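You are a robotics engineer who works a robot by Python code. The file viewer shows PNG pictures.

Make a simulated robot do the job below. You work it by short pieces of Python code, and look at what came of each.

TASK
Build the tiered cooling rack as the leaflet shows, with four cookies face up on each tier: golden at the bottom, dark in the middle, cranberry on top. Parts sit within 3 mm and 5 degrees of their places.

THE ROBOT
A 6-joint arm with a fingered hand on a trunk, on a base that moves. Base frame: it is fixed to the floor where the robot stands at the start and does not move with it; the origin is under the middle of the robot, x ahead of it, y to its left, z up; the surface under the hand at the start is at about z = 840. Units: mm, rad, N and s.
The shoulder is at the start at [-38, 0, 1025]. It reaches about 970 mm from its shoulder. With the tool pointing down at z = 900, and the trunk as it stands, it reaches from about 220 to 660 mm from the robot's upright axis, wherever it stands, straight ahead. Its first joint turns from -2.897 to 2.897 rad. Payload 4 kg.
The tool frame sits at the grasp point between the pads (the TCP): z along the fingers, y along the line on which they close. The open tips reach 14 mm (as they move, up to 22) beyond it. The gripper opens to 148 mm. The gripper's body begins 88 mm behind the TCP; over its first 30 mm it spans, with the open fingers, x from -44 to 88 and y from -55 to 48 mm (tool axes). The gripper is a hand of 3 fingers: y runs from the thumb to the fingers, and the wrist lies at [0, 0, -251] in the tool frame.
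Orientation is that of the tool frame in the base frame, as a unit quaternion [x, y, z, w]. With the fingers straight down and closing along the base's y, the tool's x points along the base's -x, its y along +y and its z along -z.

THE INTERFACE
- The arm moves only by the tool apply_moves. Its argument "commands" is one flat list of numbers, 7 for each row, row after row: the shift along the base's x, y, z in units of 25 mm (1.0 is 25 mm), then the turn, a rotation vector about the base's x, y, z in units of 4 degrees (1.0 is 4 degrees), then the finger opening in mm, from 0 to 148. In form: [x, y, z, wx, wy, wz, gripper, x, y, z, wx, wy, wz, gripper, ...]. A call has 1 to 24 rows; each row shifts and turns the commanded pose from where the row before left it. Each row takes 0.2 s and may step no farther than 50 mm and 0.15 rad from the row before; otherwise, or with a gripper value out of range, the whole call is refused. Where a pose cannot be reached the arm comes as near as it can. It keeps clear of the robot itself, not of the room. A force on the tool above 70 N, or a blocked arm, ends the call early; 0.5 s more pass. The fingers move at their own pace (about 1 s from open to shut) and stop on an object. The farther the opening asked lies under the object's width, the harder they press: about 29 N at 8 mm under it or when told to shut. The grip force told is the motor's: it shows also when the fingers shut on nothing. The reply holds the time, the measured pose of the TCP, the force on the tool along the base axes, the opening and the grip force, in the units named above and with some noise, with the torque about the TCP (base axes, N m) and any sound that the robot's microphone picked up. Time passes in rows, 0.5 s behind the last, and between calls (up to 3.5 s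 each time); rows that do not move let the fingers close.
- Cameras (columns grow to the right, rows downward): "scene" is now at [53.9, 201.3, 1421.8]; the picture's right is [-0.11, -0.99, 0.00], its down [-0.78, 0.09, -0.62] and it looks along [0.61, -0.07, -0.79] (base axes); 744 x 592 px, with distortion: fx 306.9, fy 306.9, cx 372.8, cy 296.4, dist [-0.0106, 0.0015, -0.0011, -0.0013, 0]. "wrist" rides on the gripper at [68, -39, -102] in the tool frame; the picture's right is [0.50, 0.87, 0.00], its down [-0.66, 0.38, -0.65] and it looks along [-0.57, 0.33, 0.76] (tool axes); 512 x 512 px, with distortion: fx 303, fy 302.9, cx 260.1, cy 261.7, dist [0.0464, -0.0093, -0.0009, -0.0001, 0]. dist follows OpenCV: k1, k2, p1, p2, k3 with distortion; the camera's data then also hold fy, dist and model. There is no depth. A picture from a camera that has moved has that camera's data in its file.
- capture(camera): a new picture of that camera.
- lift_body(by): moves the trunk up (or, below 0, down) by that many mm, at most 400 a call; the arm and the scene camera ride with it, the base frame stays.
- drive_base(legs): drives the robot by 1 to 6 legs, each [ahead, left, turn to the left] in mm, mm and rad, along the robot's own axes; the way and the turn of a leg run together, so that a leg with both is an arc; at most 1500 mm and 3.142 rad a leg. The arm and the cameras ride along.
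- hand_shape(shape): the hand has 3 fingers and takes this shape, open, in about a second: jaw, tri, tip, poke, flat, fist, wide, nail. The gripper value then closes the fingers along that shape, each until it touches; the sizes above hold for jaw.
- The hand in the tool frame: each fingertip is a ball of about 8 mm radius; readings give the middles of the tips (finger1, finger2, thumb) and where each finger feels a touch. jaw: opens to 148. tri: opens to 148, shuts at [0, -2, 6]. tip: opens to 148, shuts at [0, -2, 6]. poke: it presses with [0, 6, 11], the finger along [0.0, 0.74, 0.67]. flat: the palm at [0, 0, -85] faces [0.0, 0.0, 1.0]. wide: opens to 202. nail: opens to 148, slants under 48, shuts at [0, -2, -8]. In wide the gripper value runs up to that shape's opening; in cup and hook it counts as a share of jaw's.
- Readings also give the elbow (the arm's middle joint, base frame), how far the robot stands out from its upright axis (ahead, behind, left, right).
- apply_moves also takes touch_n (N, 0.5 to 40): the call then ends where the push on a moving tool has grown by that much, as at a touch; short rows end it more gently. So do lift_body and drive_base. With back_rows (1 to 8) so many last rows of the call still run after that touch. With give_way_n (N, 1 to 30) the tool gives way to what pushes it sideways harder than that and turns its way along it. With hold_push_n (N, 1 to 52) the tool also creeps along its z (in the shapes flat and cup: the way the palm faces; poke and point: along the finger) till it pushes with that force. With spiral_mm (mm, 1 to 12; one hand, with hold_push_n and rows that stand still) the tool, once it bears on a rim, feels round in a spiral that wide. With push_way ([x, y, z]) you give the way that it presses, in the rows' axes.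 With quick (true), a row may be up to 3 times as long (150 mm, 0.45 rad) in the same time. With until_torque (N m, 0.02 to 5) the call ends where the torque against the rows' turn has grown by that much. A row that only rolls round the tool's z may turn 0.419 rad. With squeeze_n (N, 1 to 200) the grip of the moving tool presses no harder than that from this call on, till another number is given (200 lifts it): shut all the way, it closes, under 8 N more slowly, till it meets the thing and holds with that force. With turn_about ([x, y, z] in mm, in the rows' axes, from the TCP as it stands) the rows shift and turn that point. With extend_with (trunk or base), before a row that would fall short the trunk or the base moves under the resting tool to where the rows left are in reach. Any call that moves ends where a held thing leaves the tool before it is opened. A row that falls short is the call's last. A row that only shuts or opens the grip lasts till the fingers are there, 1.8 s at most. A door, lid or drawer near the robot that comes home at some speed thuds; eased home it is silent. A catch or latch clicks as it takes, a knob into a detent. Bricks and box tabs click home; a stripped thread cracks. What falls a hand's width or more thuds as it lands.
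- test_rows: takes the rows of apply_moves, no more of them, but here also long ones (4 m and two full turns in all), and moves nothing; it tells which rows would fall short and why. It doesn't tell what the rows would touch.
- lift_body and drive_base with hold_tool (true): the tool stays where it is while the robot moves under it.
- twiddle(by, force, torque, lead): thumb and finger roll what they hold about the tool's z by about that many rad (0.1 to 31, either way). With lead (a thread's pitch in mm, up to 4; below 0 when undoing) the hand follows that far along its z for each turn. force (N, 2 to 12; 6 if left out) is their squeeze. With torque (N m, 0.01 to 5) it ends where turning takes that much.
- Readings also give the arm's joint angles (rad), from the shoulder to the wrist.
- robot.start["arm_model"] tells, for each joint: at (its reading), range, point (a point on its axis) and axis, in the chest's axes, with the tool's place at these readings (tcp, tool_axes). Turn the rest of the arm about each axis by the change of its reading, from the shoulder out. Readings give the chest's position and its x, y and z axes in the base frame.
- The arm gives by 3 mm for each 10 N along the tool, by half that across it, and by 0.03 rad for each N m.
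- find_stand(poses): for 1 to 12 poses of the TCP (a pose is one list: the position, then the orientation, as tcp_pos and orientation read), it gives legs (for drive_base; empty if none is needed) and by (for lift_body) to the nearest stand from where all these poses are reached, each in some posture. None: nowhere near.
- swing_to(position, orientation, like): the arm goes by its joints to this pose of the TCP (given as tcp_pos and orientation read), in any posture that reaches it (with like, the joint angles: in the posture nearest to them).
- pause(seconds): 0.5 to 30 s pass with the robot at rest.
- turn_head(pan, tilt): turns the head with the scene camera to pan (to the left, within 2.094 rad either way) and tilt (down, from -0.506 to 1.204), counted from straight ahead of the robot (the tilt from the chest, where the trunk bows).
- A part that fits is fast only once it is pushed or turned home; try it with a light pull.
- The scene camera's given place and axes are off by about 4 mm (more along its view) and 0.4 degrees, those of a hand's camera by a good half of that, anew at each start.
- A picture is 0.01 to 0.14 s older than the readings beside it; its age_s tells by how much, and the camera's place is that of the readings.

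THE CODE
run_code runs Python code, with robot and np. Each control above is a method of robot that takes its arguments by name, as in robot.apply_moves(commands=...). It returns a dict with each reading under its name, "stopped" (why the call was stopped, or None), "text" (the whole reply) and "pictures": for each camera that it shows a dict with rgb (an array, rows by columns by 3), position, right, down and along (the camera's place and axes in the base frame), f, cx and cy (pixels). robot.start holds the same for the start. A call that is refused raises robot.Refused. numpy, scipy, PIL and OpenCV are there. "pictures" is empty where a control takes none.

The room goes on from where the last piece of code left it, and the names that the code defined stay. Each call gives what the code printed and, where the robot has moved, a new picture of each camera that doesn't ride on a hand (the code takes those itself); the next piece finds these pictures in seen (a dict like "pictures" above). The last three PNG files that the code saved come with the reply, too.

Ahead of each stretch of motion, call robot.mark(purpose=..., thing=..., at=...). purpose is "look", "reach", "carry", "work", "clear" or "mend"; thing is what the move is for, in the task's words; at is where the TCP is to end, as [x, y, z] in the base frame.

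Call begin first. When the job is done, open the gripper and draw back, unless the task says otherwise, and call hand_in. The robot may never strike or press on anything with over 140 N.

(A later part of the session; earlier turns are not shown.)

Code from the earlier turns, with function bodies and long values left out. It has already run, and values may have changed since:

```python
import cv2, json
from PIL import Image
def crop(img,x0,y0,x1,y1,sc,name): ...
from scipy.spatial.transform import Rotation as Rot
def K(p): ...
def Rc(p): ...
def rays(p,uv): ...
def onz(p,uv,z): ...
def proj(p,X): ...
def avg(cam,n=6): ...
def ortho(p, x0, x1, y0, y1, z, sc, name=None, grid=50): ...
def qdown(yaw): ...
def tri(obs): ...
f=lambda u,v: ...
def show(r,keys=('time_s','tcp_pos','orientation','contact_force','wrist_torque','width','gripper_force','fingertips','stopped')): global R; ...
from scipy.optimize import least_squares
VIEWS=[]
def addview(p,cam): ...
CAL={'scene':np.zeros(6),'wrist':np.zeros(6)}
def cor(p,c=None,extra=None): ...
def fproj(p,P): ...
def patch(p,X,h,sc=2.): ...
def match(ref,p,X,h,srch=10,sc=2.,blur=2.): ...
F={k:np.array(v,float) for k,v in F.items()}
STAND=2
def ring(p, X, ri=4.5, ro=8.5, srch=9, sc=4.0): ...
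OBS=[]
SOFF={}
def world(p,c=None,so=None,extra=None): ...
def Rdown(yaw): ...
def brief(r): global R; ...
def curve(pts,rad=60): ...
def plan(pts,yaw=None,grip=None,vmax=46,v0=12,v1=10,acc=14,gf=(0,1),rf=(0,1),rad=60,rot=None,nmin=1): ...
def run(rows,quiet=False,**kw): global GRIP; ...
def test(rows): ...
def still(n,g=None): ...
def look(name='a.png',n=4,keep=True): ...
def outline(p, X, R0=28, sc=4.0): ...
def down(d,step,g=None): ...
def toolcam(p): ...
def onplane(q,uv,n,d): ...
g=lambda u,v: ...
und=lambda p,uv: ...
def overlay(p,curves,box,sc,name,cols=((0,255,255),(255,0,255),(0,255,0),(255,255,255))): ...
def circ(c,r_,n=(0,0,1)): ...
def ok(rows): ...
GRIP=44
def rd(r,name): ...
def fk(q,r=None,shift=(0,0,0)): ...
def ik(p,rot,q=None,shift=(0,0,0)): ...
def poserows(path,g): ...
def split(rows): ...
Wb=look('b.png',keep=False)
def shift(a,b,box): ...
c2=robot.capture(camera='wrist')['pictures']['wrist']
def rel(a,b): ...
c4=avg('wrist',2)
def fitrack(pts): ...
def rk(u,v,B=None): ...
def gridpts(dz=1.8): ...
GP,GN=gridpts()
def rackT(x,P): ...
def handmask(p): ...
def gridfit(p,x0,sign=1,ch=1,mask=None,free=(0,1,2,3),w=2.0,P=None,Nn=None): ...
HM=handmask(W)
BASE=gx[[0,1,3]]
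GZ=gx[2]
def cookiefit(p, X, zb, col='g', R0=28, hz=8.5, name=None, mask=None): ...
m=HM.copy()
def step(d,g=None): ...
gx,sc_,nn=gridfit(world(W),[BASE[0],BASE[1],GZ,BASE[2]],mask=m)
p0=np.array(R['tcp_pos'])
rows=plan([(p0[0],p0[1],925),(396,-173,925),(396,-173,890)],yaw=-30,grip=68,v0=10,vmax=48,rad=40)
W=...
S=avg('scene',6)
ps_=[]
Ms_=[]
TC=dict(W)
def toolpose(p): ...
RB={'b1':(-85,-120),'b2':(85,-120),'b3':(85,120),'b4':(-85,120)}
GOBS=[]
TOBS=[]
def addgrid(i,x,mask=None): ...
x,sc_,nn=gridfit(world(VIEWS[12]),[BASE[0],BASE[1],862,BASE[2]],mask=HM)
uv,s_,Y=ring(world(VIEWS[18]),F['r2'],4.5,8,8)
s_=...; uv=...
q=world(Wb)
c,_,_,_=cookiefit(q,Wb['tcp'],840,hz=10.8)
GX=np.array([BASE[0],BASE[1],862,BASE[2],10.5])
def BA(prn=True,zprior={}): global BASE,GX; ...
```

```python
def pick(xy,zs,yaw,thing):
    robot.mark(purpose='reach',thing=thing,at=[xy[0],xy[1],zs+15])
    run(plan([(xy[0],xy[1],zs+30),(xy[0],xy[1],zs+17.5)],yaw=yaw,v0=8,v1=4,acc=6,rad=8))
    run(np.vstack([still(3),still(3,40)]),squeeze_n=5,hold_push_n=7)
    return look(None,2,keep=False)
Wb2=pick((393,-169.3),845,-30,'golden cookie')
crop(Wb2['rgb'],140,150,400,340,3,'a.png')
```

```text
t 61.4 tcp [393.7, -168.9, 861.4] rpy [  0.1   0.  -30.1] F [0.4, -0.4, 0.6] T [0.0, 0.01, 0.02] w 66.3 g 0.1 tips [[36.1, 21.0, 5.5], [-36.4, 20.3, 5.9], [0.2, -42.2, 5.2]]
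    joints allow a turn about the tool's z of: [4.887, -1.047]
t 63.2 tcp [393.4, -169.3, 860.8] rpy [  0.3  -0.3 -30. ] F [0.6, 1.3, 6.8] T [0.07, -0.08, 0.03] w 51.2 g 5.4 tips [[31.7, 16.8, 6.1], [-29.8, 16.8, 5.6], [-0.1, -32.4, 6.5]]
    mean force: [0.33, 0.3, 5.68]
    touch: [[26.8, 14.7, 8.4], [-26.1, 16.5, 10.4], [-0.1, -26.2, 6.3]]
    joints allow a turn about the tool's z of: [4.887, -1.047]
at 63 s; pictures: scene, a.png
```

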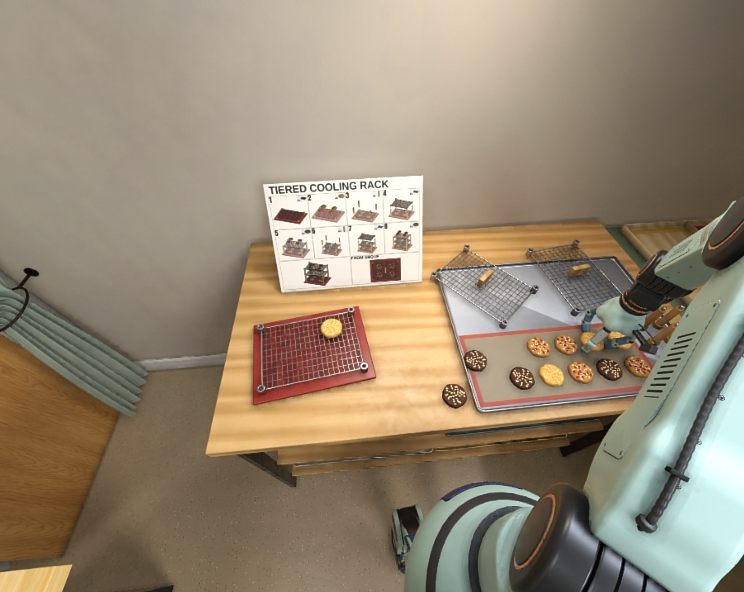

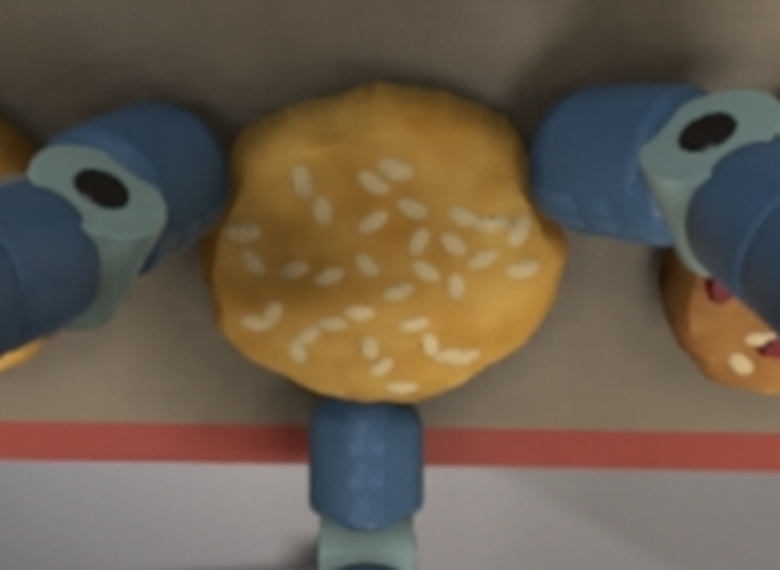

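```python
def ccentre(r=None):
    r=R if r is None else r
    l=[l for l in r['text'].split('\n') if l.startswith('touch:')]
    if not l or '-,' in l[0] or '-]' in l[0]: return None
    P=np.array(json.loads(l[0][7:])); s=least_squares(lambda c:np.linalg.norm(P[:,:2]-c[:2],axis=1)-c[2],[0,0,20]); return s.x,P[:,2]-np.array(r['fingertips'])[:,2]
tg=rk(40,60); print(tg)
robot.mark(purpose='carry',thing='golden cookie',at=[tg[0],tg[1],880])
run(plan([np.array(R['tcp_pos'])+[0,0,14]],v0=3,v1=6,acc=3))
c1=look(None,2,keep=False); rel(Wb2,c1); cc=ccentre(); print(cc)
if cc is not None and cc[1].max()<2.5:
    p0=R['tcp_pos']; rows=plan([(p0[0],p0[1],906),(*tg,906),(*tg,886)],yaw=-23.7,v0=10,v1=6,vmax=48,acc=13,rad=25)
    if ok(rows):
        run(rows); W=look(); rel(c1,W)
        gx,sc_,nn=gridfit(world(W),GX[:4],mask=m); print(gx,sc_,nn)
        print(cookiefit(world(W),R['tcp_pos'],toolpose(W)[0][2]-16.3,hz=10.8),'target',rk(40,60,gx[[0,1,3]]),toolpose(W)[0])
```

```text
[497.64 619.88]
t 64.2 tcp [392.8, -169.1, 871.3] rpy [  0.1   0.  -30.1] F [-0.1, -0.4, 0.6] T [0.0, 0.0, -0.02] w 50.9 g 5.5 tips [[30.0, 16.5, 6.1], [-29.8, 16.8, 5.6], [-0.1, -32.4, 6.5]]
    touch: [[25.1, 13.7, 6.1], [-23.5, 15.3, 6.7], [-1.3, -26.1, 6.0]]
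    joints allow a turn about the tool's z of: [4.887, -1.047]
cookie [-0.32 -0.33 -0.17  0.53] ('thumb', array([-0.43, -1.02, -1.02,  2.04])) ('f1', array([-0.21, -0.15, -0.37,  3.23])) ('f2', array([-0.18,  0.01, -9.91,  5.08]))
(array([ 0.37,  1.45, 27.6 ]), array([ 0. ,  1.1, -0.5]))
t 67.3 tcp [457.6, 310.0, 905.6] rpy [ -0.3   0.2 -26.4] F [-0.2, -0.7, -0.8] T [0.04, 0.01, 0.03] w 39.4 g 4.9 tips [[19.6, 12.1, 4.2], [-19.4, 11.4, 3.9], [0.2, -24.0, 4.1]]
    joints allow a turn about the tool's z of: [3.84, -2.094]
    stopped in row 14: the held thing left the tool; the commanded pose is now the measured one
cookie [ 24.45 -12.98 360.88  49.99] ('thumb', None) ('f1', array([ -3.96,  -4.55, -47.05, -92.92])) ('f2', None)
numpy/_core/fromnumeric.py:3860: RuntimeWarning: Mean of empty slice.
  return _methods._mean(a, axis=axis, dtype=dtype,
numpy/_core/_methods.py:144: RuntimeWarning: invalid value encountered in divide
  ret = ret.dtype.type(ret / rcount)
[463.48 554.93 860.67   5.78] nan 0
(array([457.13, 309.92]), np.float64(27.7), 47, 1.91) target [497.23 618.66] [457.32 311.49 905.06]
at 67 s; pictures: scene, a.png
```

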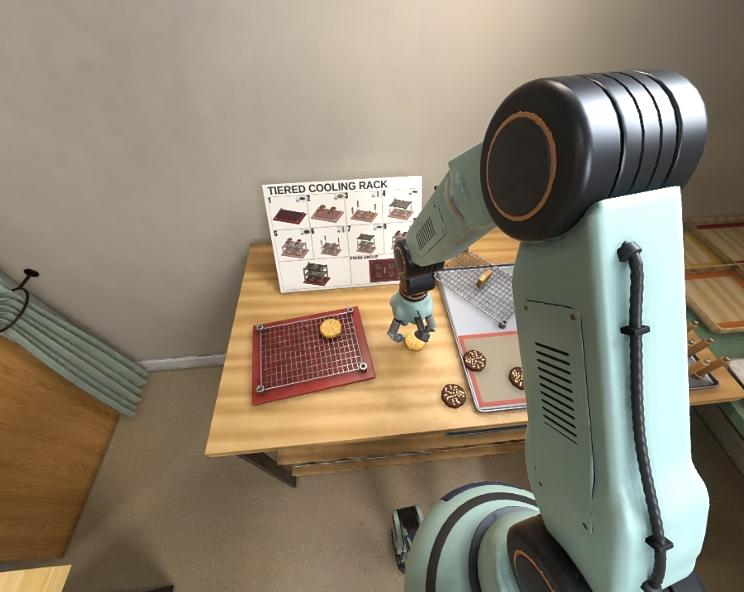

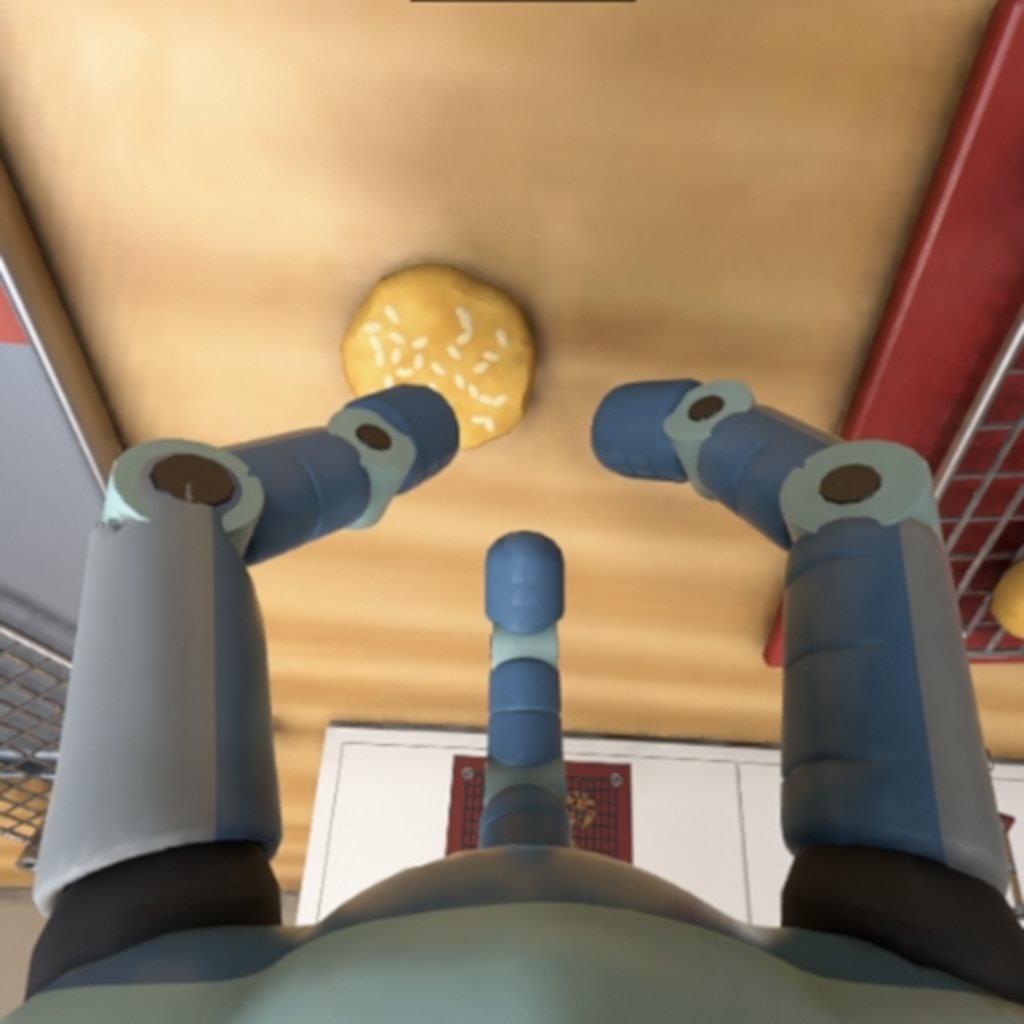

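```python
VIEWS.pop()
print('grip->lift'); rel(Wb,c2)
print('before/after short carry'); rel(c4,VIEWS[15])
print('touch down'); rel(VIEWS[15],VIEWS[16]); rel(VIEWS[16],VIEWS[17])
ims=[np.array(Image.fromarray(p['rgb']).crop((150,160,390,330)).resize((840,595),Image.BICUBIC)) for p in (c4,VIEWS[15],Wb2,c1)]
Image.fromarray(np.vstack([np.hstack(ims[:2]),np.hstack(ims[2:])])).save('a.png')
W=look('b.png'); print(R['text'])
print(cookiefit(world(W),onz(world(W),[[219,178]],846)[0],840,hz=10.8))
```

```text
grip->lift
cookie [-0.82 -2.17  0.15  1.36] ('thumb', array([-0.09, -0.11, -2.11,  1.61])) ('f1', array([-1.01, -3.42, -0.2 ,  2.28])) ('f2', array([ 0.03, -2.15,  2.17,  1.51]))
before/after short carry
cookie [ 0.01  0.1  -1.11 -1.43] ('thumb', array([ 2.19,  2.2 ,  0.28, -8.74])) ('f1', array([0.11, 0.22, 1.  , 2.74])) ('f2', array([-0.95, -0.16, -5.97,  5.26]))
touch down
cookie [ 0.01  0.31 -0.6  -0.73] ('thumb', array([  0.29,   4.2 ,  -5.64, -13.41])) ('f1', array([-0.13,  0.14,  0.81, -1.  ])) ('f2', array([ 0.13,  0.76, -1.39, -1.65]))
cookie [-0.02  0.01 -0.39 -0.21] ('thumb', array([-1.55, -1.71, -3.38,  4.63])) ('f1', array([-0.15,  0.03,  0.21, -1.16])) ('f2', array([ 0.47,  0.25, -0.79,  0.1 ]))
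time_s: 67.3
tcp_pos: [457.6, 310.0, 905.6]
orientation: [0.228, 0.974, -0.002, -0.002]
contact_force: [-0.2, -0.7, -0.8]
wrist_torque: [0.04, 0.01, 0.03]
width: 39.4
gripper_force: 4.9
shape: jaw
fingertips: [[19.6, 12.1, 4.2], [-19.4, 11.4, 3.9], [0.2, -24.0, 4.1]]
joint angles: [-0.164, 0.539, 0.0, 1.998, -0.035, 0.52, -0.916]
elbow: [261.0, 275.2, 1436.8]
joints allow a turn about the tool's z of: [3.84, -2.094]
trunk travel left (down, up): [-305.0, 12.0]
robot x, y, heading: [25.1, 238.6, -0.003]
stands out: [500.0, 260.0, 342.0, 260.0]
chest position: [-18.9, 238.6, 1159.9]
chest axes: [[0.9959, 0.0009, -0.0907], [-0.0008, 1.0, 0.0006], [0.0907, -0.0005, 0.9959]]
head pan, tilt: [-0.115, 0.904]
stops so far: 1
stopped in row 14: the held thing left the tool; the commanded pose is now the measured one
(array([458.96, 285.87]), np.float64(27.2), 68, 0.52)
at 67 s; pictures: a.png, b.png
```

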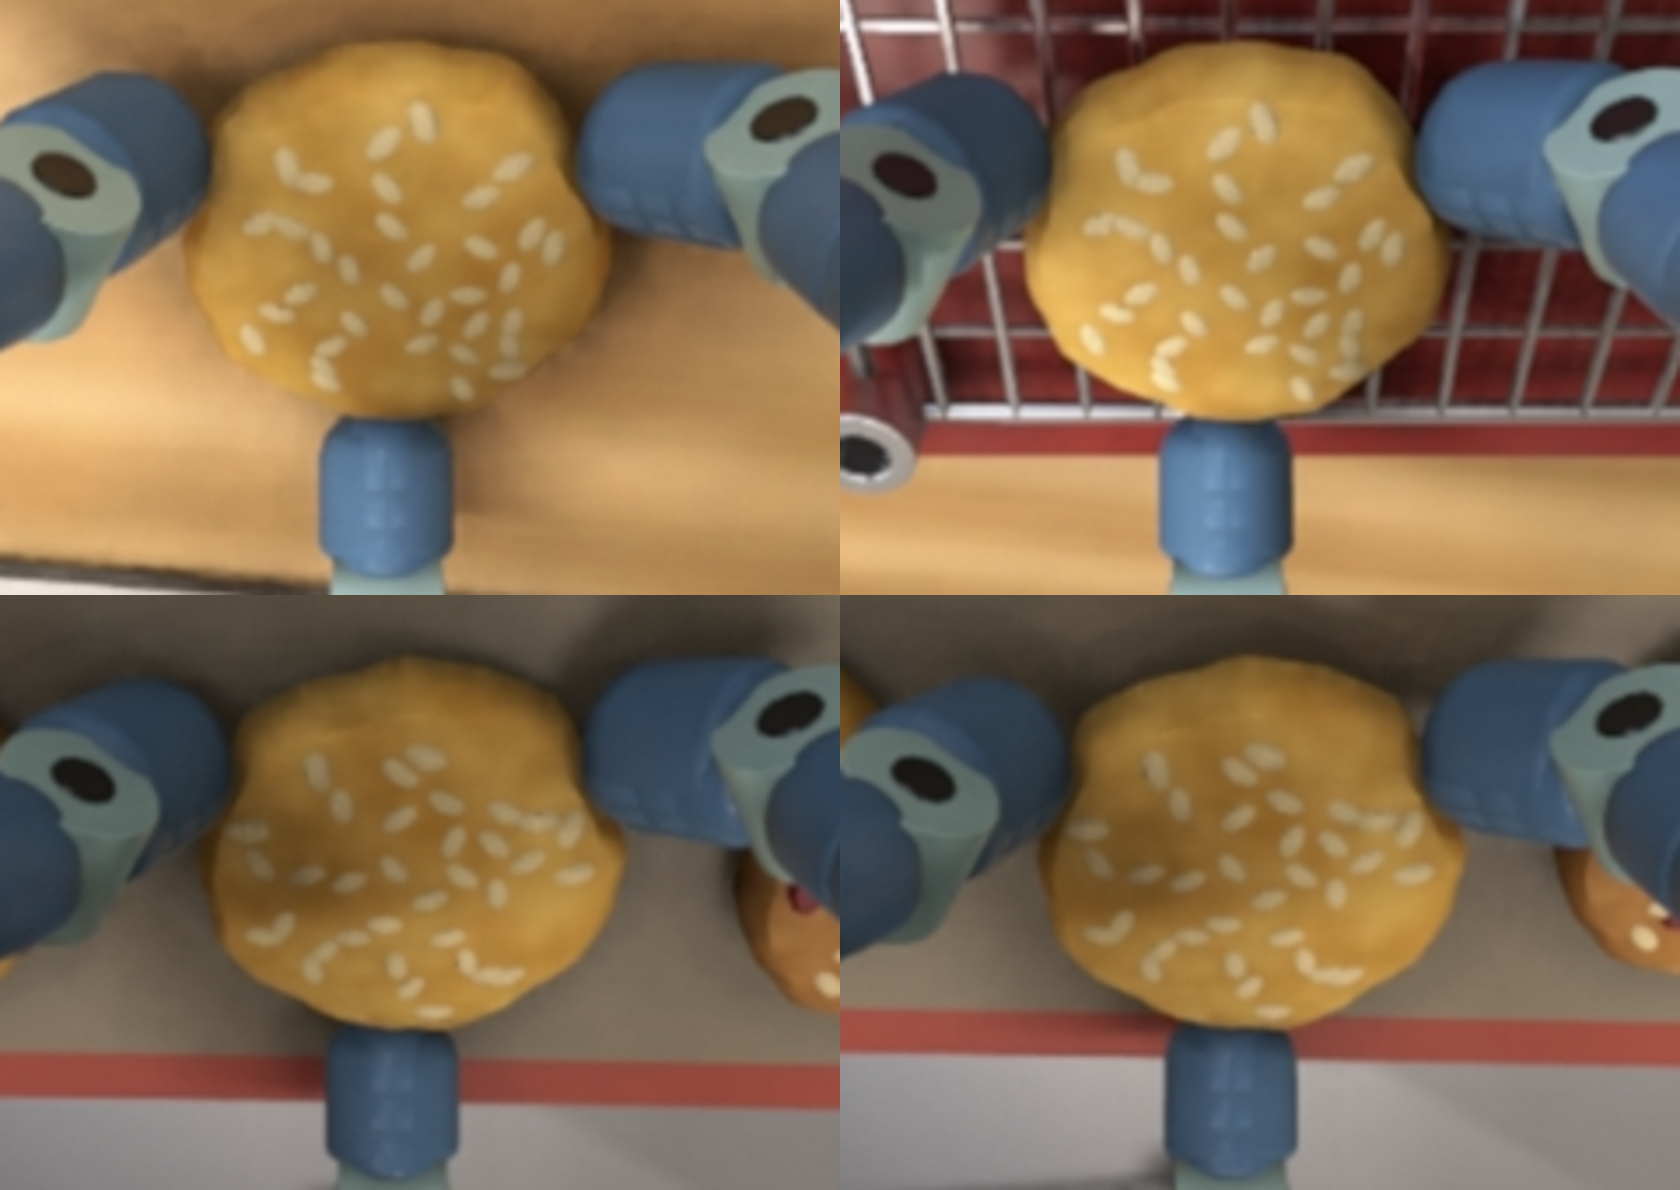

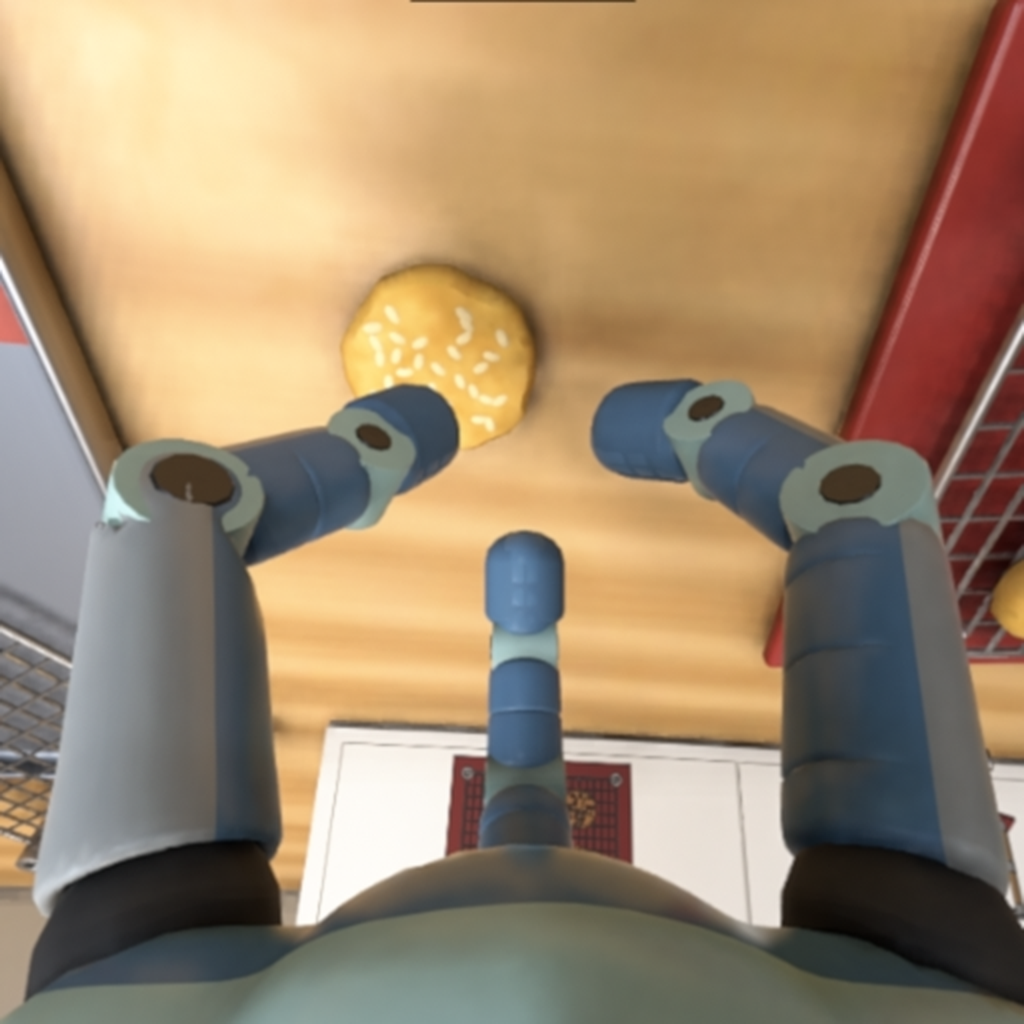

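```python
robot.mark(purpose='mend',thing='fallen golden cookie',at=[458.5,285.5,855])
run(plan([(458.5,285.7,893),(458.5,285.7,857.5)],yaw=-23.7,grip=67,gf=(0,.3),rf=(0,.5),v0=6,v1=4,acc=4,vmax=14,rad=10))
run(np.vstack([still(3),still(3,40)]),squeeze_n=6,hold_push_n=8)
Wb2=look(None,2,keep=False)
tg=rk(40,60)
robot.mark(purpose='carry',thing='golden cookie',at=[tg[0],tg[1],880])
p0=R['tcp_pos']
rows=plan([(p0[0],p0[1],872),(462,360,892),(465,420,892)],v0=3,v1=8,vmax=28,acc=5,rad=15)
if ok(rows):
    run(rows); c1=look(None,2,keep=False); rel(Wb2,c1); print(ccentre())
ims=[np.array(Image.fromarray(p['rgb']).crop((150,160,390,330)).resize((840,595),Image.BICUBIC)) for p in (Wb2,c1)]
Image.fromarray(np.hstack(ims[:2])).save('a.png')
```

```text
t 69.1 tcp [458.8, 287.7, 857.6] rpy [ -0.2   0.2 -24. ] F [0.0, 0.4, 1.0] T [0.01, -0.02, -0.01] w 66.2 g 0.0 tips [[35.8, 19.4, 5.1], [-36.5, 21.1, 6.1], [-0.2, -41.1, 5.3]]
    joints allow a turn about the tool's z of: [4.014, -1.92]
t 71.0 tcp [460.4, 288.7, 854.6] rpy [  0.    0.  -23.7] F [0.3, 0.1, 5.4] T [0.1, 0.01, 0.0] w 51.0 g 5.4 tips [[31.2, 19.2, 6.6], [-28.7, 17.5, 4.8], [-0.1, -30.6, 6.5]]
    mean force: [-0.32, 0.7, 6.16]
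    touch: [[27.9, 16.1, 9.1], [-25.2, 14.5, 7.7], [-0.6, -26.1, 6.2]]
    joints allow a turn about the tool's z of: [4.014, -1.92]
t 73.4 tcp [464.3, 420.0, 889.5] rpy [ -0.    0.1 -23.4] F [-0.5, -0.4, -0.4] T [-0.01, -0.01, 0.02] w 51.7 g 5.8 tips [[31.1, 16.9, 5.6], [-28.7, 17.5, 4.8], [-0.8, -32.0, 6.4]]
    touch: [[25.6, 14.9, 5.6], [-23.9, 14.3, 6.0], [-1.2, -26.5, 5.7]]
    joints allow a turn about the tool's z of: [3.665, -2.269]
cookie [-0.95  0.03 -0.72 -2.03] ('thumb', None) ('f1', array([-1.04,  0.01,  1.14,  6.95])) ('f2', array([-1.6 ,  0.54, -8.31,  3.51]))
(array([ 1.01,  1.44, 28.03]), array([ 0. ,  1.2, -0.7]))
at 73 s; pictures: scene, a.png
```

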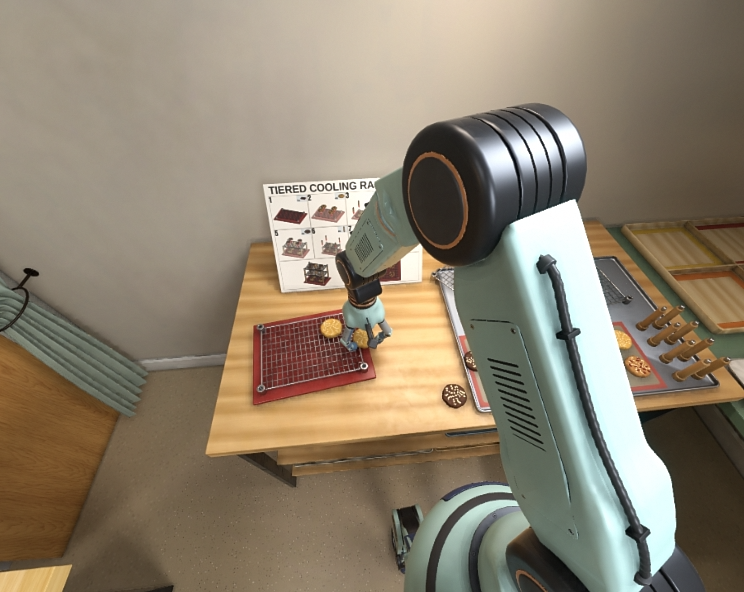

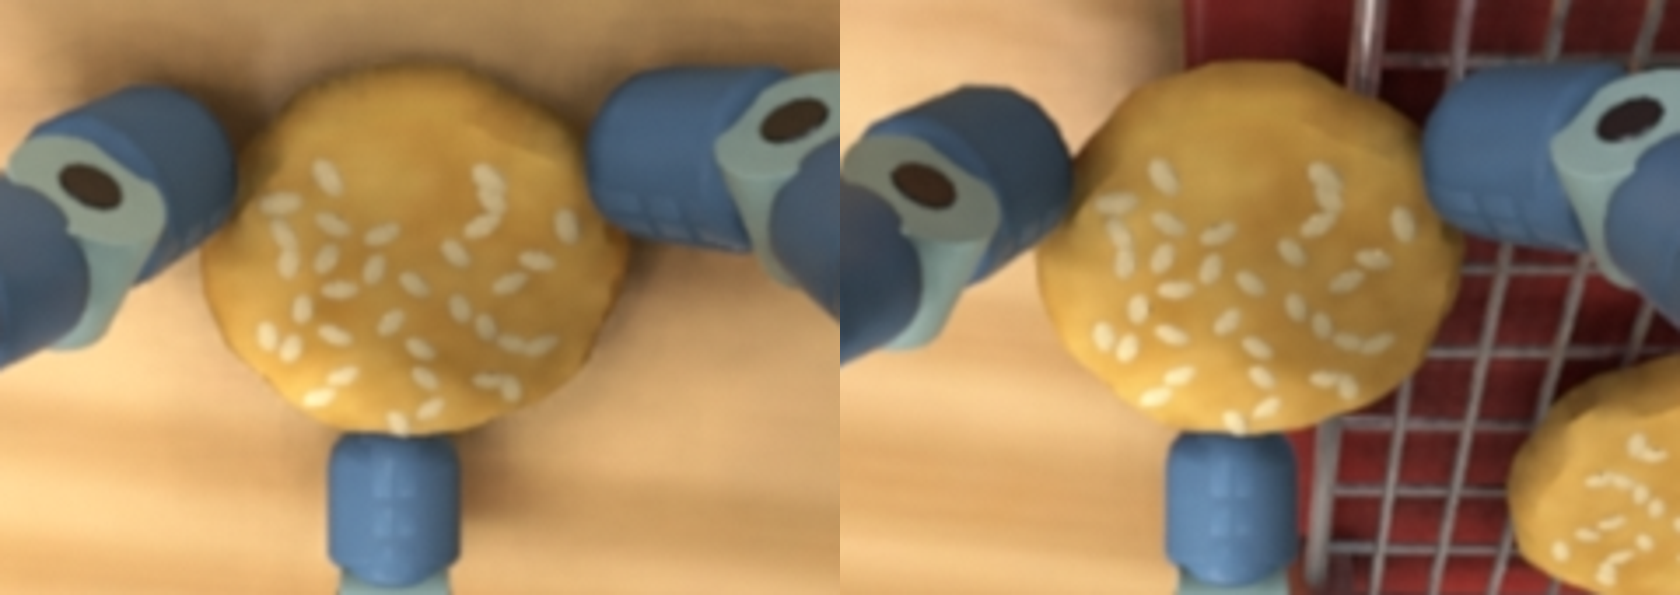

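```python
def hoverfit(u,v,g0,col='g',name=None,sign=1,ch=1):
    global W
    W=look(name); q=world(W); tp=toolpose(W)[0]
    gx,sc_,nn=gridfit(q,g0,mask=m,sign=sign,ch=ch)
    c,rr,npt,e=cookiefit(q,tp,tp[2]-16.0,hz=10.8,col=col)
    t=rk(u,v,gx[[0,1,3]]); print('grid',gx,round(sc_,2),nn,'cookie',c,rr,npt,e,'target',t,'move',t-c,'tool',tp,'gap',round(tp[2]-16-gx[2]-1,1))
    return t-c,gx,tp
robot.mark(purpose='carry',thing='golden cookie',at=[tg[0],tg[1],880])
rows=plan([(470,455,903),(*tg,903),(*tg,885)],yaw=-23.7,v0=8,v1=5,vmax=30,acc=8,rad=20)
if ok(rows):
    run(rows); d,gx,tp=hoverfit(40,60,GX[:4],name='a.png'); rel(c1,W); print(ccentre())
```

```text
t 76.1 tcp [496.3, 618.1, 884.6] rpy [  0.   -0.1 -24.1] F [-0.3, -0.9, -0.5] T [0.02, 0.01, 0.04] w 51.3 g 6.2 tips [[29.7, 16.8, 5.2], [-29.7, 15.7, 6.0], [-0.8, -32.0, 6.4]]
    touch: [[24.9, 13.6, 5.3], [-23.4, 13.8, 6.4], [-1.0, -26.4, 4.9]]
    joints allow a turn about the tool's z of: [3.316, -2.443]
grid [465.77 555.74 861.4    6.34] 0.82 241 cookie [498.76 619.72] 28.1 56 0.31 target [498.89 619.79] move [0.14 0.07] tool [496.58 618.57 883.8 ] gap 5.4
cookie [-0.86  0.08 -0.06 -1.41] ('thumb', array([ -9.92,  -2.87, -38.2 ,   3.46])) ('f1', array([-1.24,  0.24,  2.18, -2.38])) ('f2', array([-2.22, -2.  , -6.8 , -1.83]))
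(array([ 0.7 ,  0.89, 27.34]), array([ 0.1,  0.4, -1.5]))
at 76 s; pictures: scene, a.png
```

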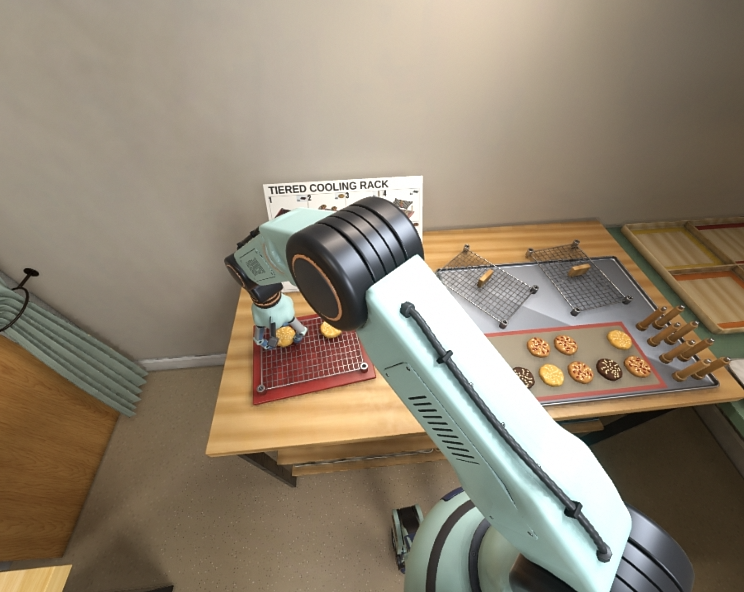

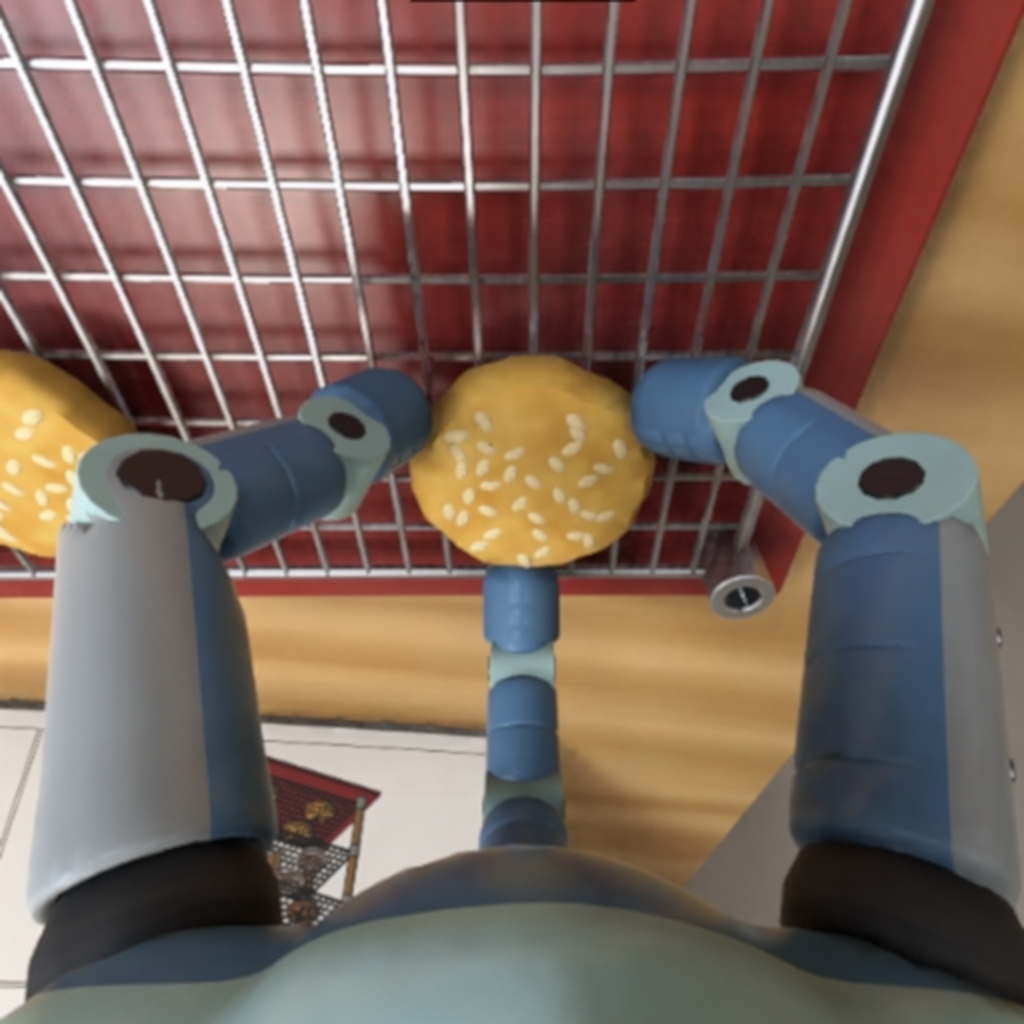

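```python
def setdown(d,gap,thing,u,v,g0,col='g',sign=1,ch=1):
    p0=np.array(R['tcp_pos']); robot.mark(purpose='carry',thing=thing,at=[p0[0]+d[0],p0[1]+d[1],p0[2]-gap])
    a=max(gap-2.5,0)
    run(np.vstack([step((d[0],d[1],-a)),down(6,1.2)]),touch_n=2)
    return hoverfit(u,v,g0,col,sign=sign,ch=ch)
def leave(thing,nxt,thing2,yaw,zc,zh,g=67,via=None):
    p0=np.array(R['tcp_pos']); robot.mark(purpose='clear',thing=thing,at=[p0[0],p0[1],zc])
    run(still(1,g if g>60 else 66))
    robot.mark(purpose='reach',thing=thing2,at=[nxt[0],nxt[1],zh])
    rows=plan([(p0[0],p0[1],zc)]+(via or [(nxt[0],nxt[1],zc)])+[(nxt[0],nxt[1],zh)],yaw=yaw,grip=g,v0=10,vmax=48,rad=40,rf=(.1,.9),gf=(.2,.8))
    if ok(rows): run(rows); return True
addgrid(len(VIEWS)-1,gx,m); OBS.append(('b3',len(VIEWS)-1,ring(world(W),F['b3'],4.5,8.5,5)[0],.5))
d,gx,tp=setdown(d,5.4,'golden cookie',40,60,gx)
if np.linalg.norm(d)<1.8 and leave('golden cookie',(321,-20),'golden cookie',-90,922,888):
    W=look('a.png'); print(cookiefit(world(W),[321,-20],845,hz=10.8))
```

```text
t 77.4 tcp [497.2, 618.3, 880.5] rpy [  0.   -0.1 -24.1] F [0.0, 0.0, 0.5] T [0.0, -0.02, 0.02] w 51.2 g 5.6 tips [[29.7, 16.8, 5.2], [-29.7, 15.7, 6.0], [-0.8, -32.0, 6.4]]
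    touch: [[25.4, 14.6, 6.4], [-24.1, 14.8, 7.0], [-0.8, -25.6, 5.5]]
    joints allow a turn about the tool's z of: [3.316, -2.443]
    stopped in row 4: the force on the tool changed by as much as was asked; the commanded pose now lies on the row's line, as far along as the tool got
grid [464.04 556.3  862.26   6.37] 0.84 241 cookie [498.75 619.97] 28.1 55 0.31 target [497.13 620.37] move [-1.61  0.4 ] tool [496.57 618.8  880.26] gap 1.0
t 78.7 tcp [497.3, 618.3, 880.6] rpy [  0.   -0.1 -24.1] F [-0.2, -0.5, 1.5] T [0.04, 0.04, 0.0] w 69.4 g 0.2 tips [[39.7, 22.9, 6.2], [-37.0, 21.1, 6.6], [-0.2, -40.8, 6.2]]
    mean force: [-0.22, -0.3, 0.38]
    touch: [[41.7, 22.6, 14.7], -, -]
    joints allow a turn about the tool's z of: [3.316, -2.443]
t 82.8 tcp [319.4, -18.8, 888.8] rpy [  0.    0.2 -90. ] F [-0.4, 0.1, -1.2] T [-0.02, 0.01, 0.0] w 67.1 g 0.0 tips [[36.2, 21.1, 5.7], [-36.0, 21.1, 6.2], [0.3, -42.5, 5.8]]
    joints allow a turn about the tool's z of: [3.84, -2.094]
(array([320.51, -22.11]), np.float64(27.7), 86, 0.33)
at 83 s; pictures: scene, a.png
```

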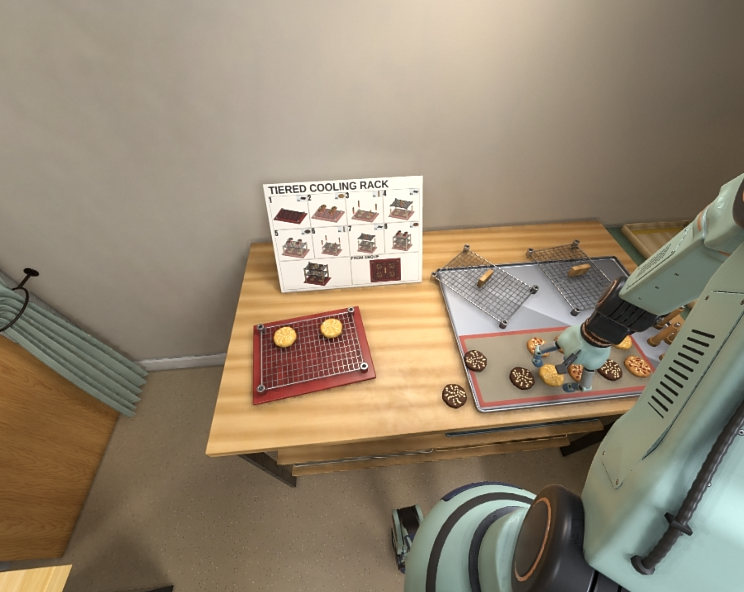

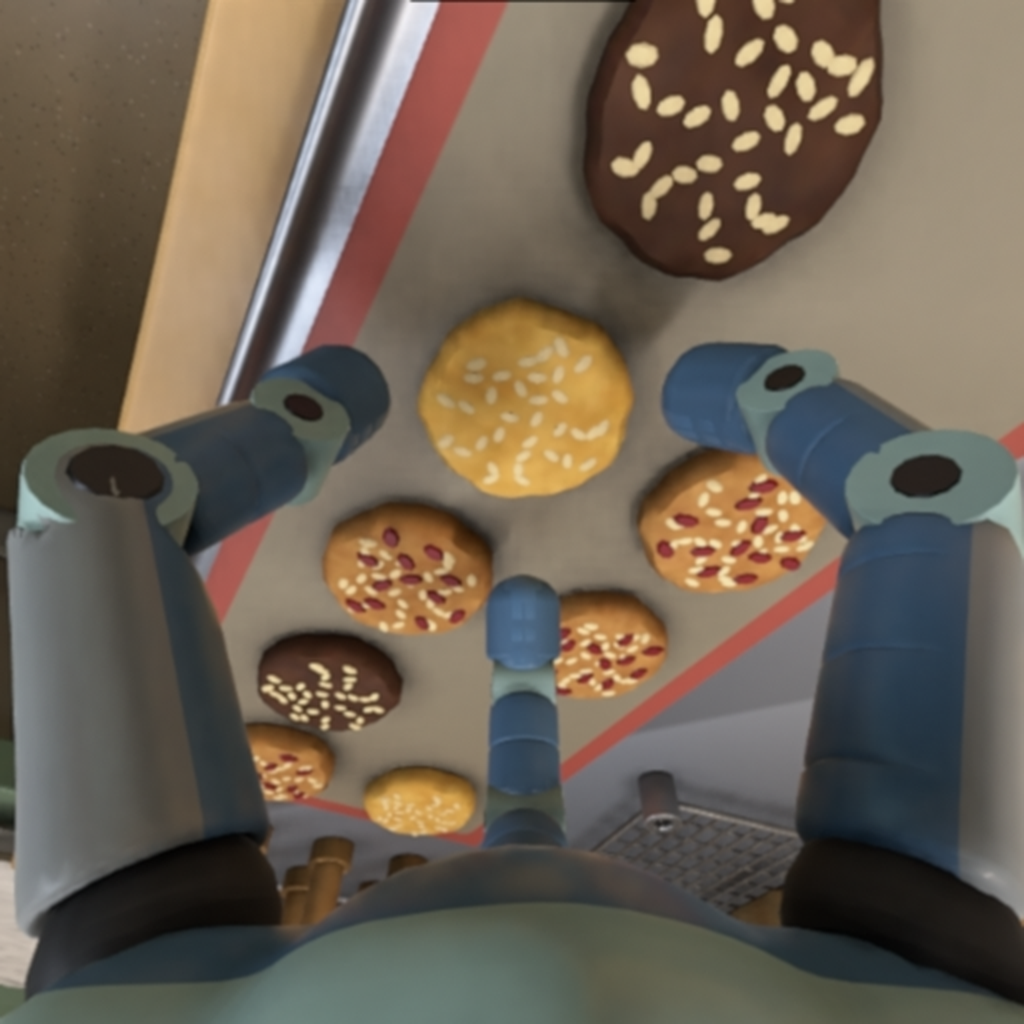

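```python
def pick(xy,zs,yaw,thing):
    robot.mark(purpose='reach',thing=thing,at=[xy[0],xy[1],zs+15])
    run(plan([(xy[0],xy[1],zs+30),(xy[0],xy[1],zs+17.5)],yaw=yaw,v0=8,v1=4,acc=6,rad=8))
    run(np.vstack([still(3),still(3,40)]),squeeze_n=6,hold_push_n=8)
    return look(None,2,keep=False)
def pair(a,b,name='a.png'):
    Image.fromarray(np.hstack([np.array(Image.fromarray(p['rgb']).crop((150,160,390,330)).resize((600,425),Image.BICUBIC)) for p in (a,b)])).save(name)
Wb2=pick((320.5,-21.8),845,-90,'golden cookie')
tg=rk(-40,60); robot.mark(purpose='carry',thing='golden cookie',at=[tg[0],tg[1],880])
p0=R['tcp_pos']
rows=plan([(p0[0],p0[1],890),(400,130,890),(435,330,890)],yaw=-85,v0=4,v1=8,vmax=29,acc=6,rad=30)
if ok(rows):
    run(rows); c1=look(None,2,keep=False); rel(Wb2,c1); print(ccentre()); pair(Wb2,c1)
```

```text
t 84.1 tcp [322.8, -22.5, 862.3] rpy [ -0.1   0.1 -90.2] F [0.2, 0.2, 0.5] T [-0.02, -0.04, 0.01] w 67.1 g 0.1 tips [[36.2, 21.1, 5.7], [-36.0, 21.1, 6.2], [0.3, -42.5, 5.8]]
    joints allow a turn about the tool's z of: [3.84, -2.094]
t 85.7 tcp [321.3, -23.1, 860.3] rpy [ -0.2   0.2 -90. ] F [-0.7, 0.1, 6.8] T [0.11, 0.09, 0.03] w 54.2 g 6.3 tips [[30.4, 17.7, 4.7], [-26.5, 16.1, 5.4], [-0.1, -34.0, 5.5]]
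    mean force: [-0.5, -0.03, 6.15]
    touch: [[26.2, 15.8, 9.9], [-21.9, 12.7, 5.7], [0.0, -32.3, 9.2]]
    joints allow a turn about the tool's z of: [3.84, -2.094]
t 89.8 tcp [437.2, 331.0, 887.3] rpy [ -0.   -0.5 -85.1] F [0.1, -0.1, -0.3] T [0.01, 0.03, -0.01] w 52.8 g 6.2 tips [[31.5, 17.3, 5.2], [-26.5, 16.1, 5.4], [-0.1, -34.0, 5.5]]
    touch: [[25.5, 14.4, 5.8], [-22.8, 11.8, 4.4], [0.9, -27.9, 4.9]]
    joints allow a turn about the tool's z of: [2.793, -3.142]
cookie [-0.28 -0.92 -1.06 -0.61] ('thumb', None) ('f1', array([ -1.61,  -4.08, -12.05, -32.26])) ('f2', array([ -2.6 ,  -3.88, -36.03,   7.1 ]))
(array([ 2.07, -0.28, 27.65]), array([ 0.6, -1. , -0.6]))
at 90 s; pictures: scene, a.png
```

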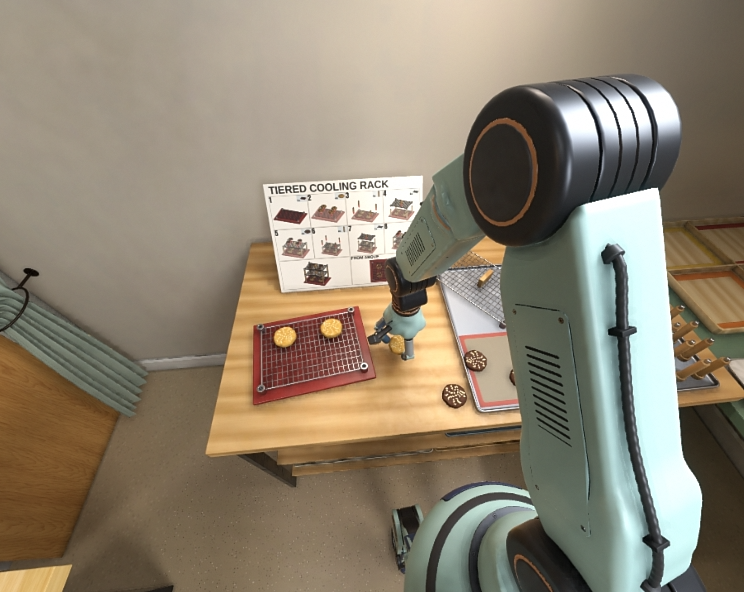

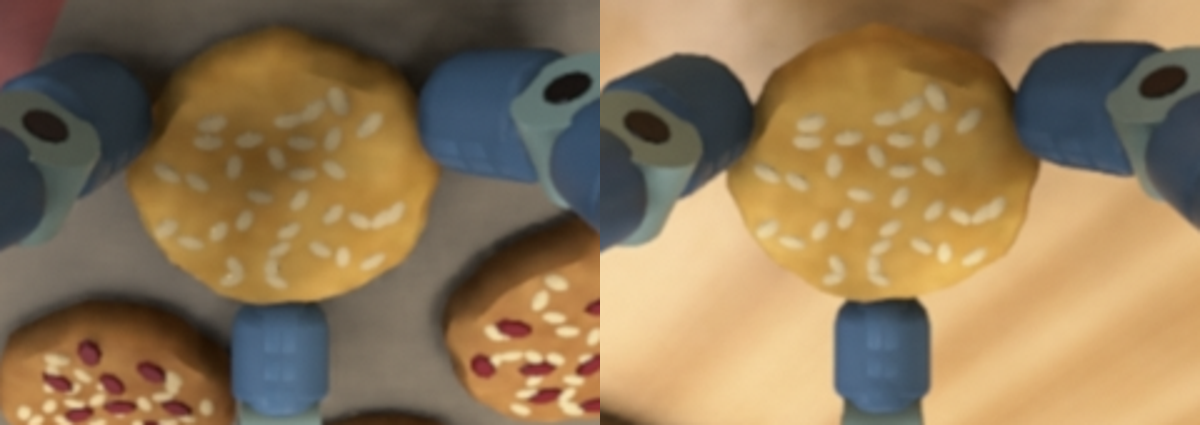

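```python
def inhand(p,col='g'):
    tp,M=toolpose(p); c,_,_,_=cookiefit(world(p),tp,tp[2]-16,hz=10.8,col=col); return M.T@np.r_[c-tp[:2],0]
off=Rdown(-83.7).apply(inhand(c1))[:2]; print(off)
t2=tg-off
rows=plan([(440,420,899),(*t2,899),(*t2,885)],yaw=-83.7,v0=8,v1=5,vmax=29,acc=8,rad=20)
if ok(rows):
    run(rows); d,gx,tp=hoverfit(-40,60,GX[:4],name='a.png'); print(ccentre())
    if np.linalg.norm(d)<4:
        addgrid(len(VIEWS)-1,gx,m)
        d,gx,tp=setdown(d,tp[2]-879.3,'golden cookie',-40,60,gx)
```

```text
[-0.37  0.38]
t 93.0 tcp [417.4, 610.8, 886.2] rpy [  0.3   0.2 -83.7] F [-0.7, -0.7, -0.6] T [-0.01, 0.0, -0.01] w 52.9 g 6.2 tips [[30.1, 15.8, 5.5], [-26.5, 16.1, 5.4], [-0.1, -34.0, 5.5]]
    touch: [[26.1, 14.3, 5.5], [-21.7, 12.3, 6.1], [1.7, -28.1, 5.1]]
    joints allow a turn about the tool's z of: [2.269, -3.665]
grid [462.28 555.31 863.13   6.22] 0.53 409 cookie [416.15 611.74] 28.1 59 0.33 target [416.01 610.62] move [-0.14 -1.12] tool [416.19 611.58 885.78] gap 5.6
(array([ 2.78, -0.5 , 27.62]), array([ 0. ,  0.7, -0.4]))
t 94.3 tcp [418.0, 609.1, 878.9] rpy [  0.1   0.4 -83.5] F [0.2, -0.7, 1.4] T [0.07, 0.03, -0.02] w 52.9 g 5.9 tips [[30.1, 15.8, 5.5], [-26.5, 16.1, 5.4], [-0.1, -34.0, 5.5]]
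    touch: [[26.1, 13.5, 6.2], [-22.3, 12.1, 6.0], [1.2, -28.7, 6.0]]
    joints allow a turn about the tool's z of: [2.269, -3.665]
    stopped in row 4: the force on the tool changed by as much as was asked; the commanded pose now lies on the row's line, as far along as the tool got
grid [462.92 554.42 862.88   6.3 ] 0.53 409 cookie [417.37 609.8 ] 28.1 58 0.33 target [416.59 609.68] move [-0.79 -0.12] tool [417.35 609.67 879.56] gap -0.3
at 94 s; pictures: scene, a.png
```

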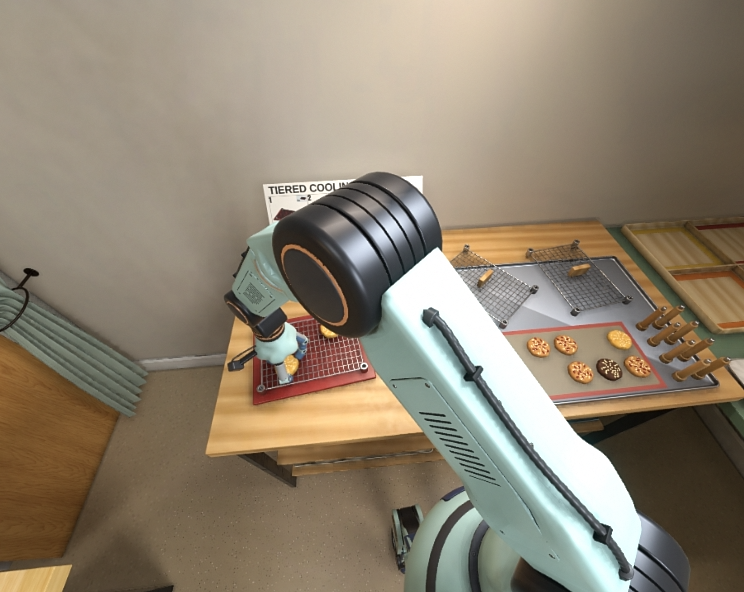

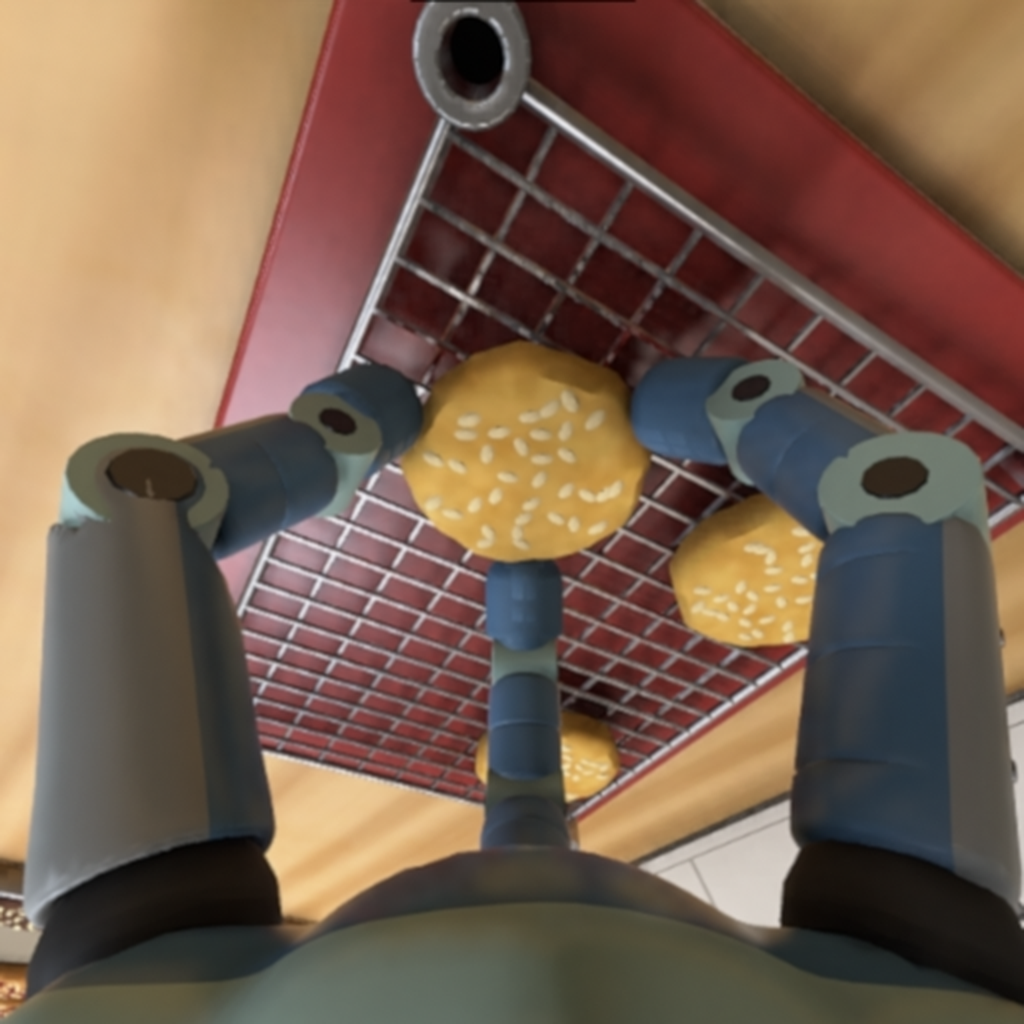

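```python
i=len(VIEWS)-2
uv,s_,Y=ring(world(VIEWS[i]),F['b4'],5,9,5); print(s_,Y,F['b4'])
if leave('golden cookie',(392,-245),'golden cookie',-30,922,888):
    W=look('a.png'); c=cookiefit(world(W),[392,-245],845,hz=10.8); print(c)
```

```text
0.7762226 [365.55 664.95 871.36] [366.85 665.9  871.36]
t 95.3 tcp [418.0, 609.1, 878.9] rpy [  0.1   0.4 -83.5] F [0.3, 0.3, 0.5] T [0.0, 0.04, -0.02] w 68.1 g 0.1 tips [[36.1, 21.2, 5.9], [-35.3, 20.4, 5.2], [0.2, -42.2, 6.2]]
    mean force: [0.01, -0.02, 0.3]
    joints allow a turn about the tool's z of: [2.269, -3.665]
t 100.1 tcp [390.5, -246.2, 889.8] rpy [  0.   -0.1 -29.9] F [-0.5, 0.5, 0.0] T [0.01, -0.01, -0.01] w 67.6 g 0.1 tips [[36.1, 21.2, 5.9], [-35.3, 21.3, 5.6], [0.2, -42.2, 6.2]]
    joints allow a turn about the tool's z of: [4.887, -0.873]
(array([ 392.7 , -244.42]), np.float64(27.8), 83, 0.35)
at 100 s; pictures: scene, a.png
```

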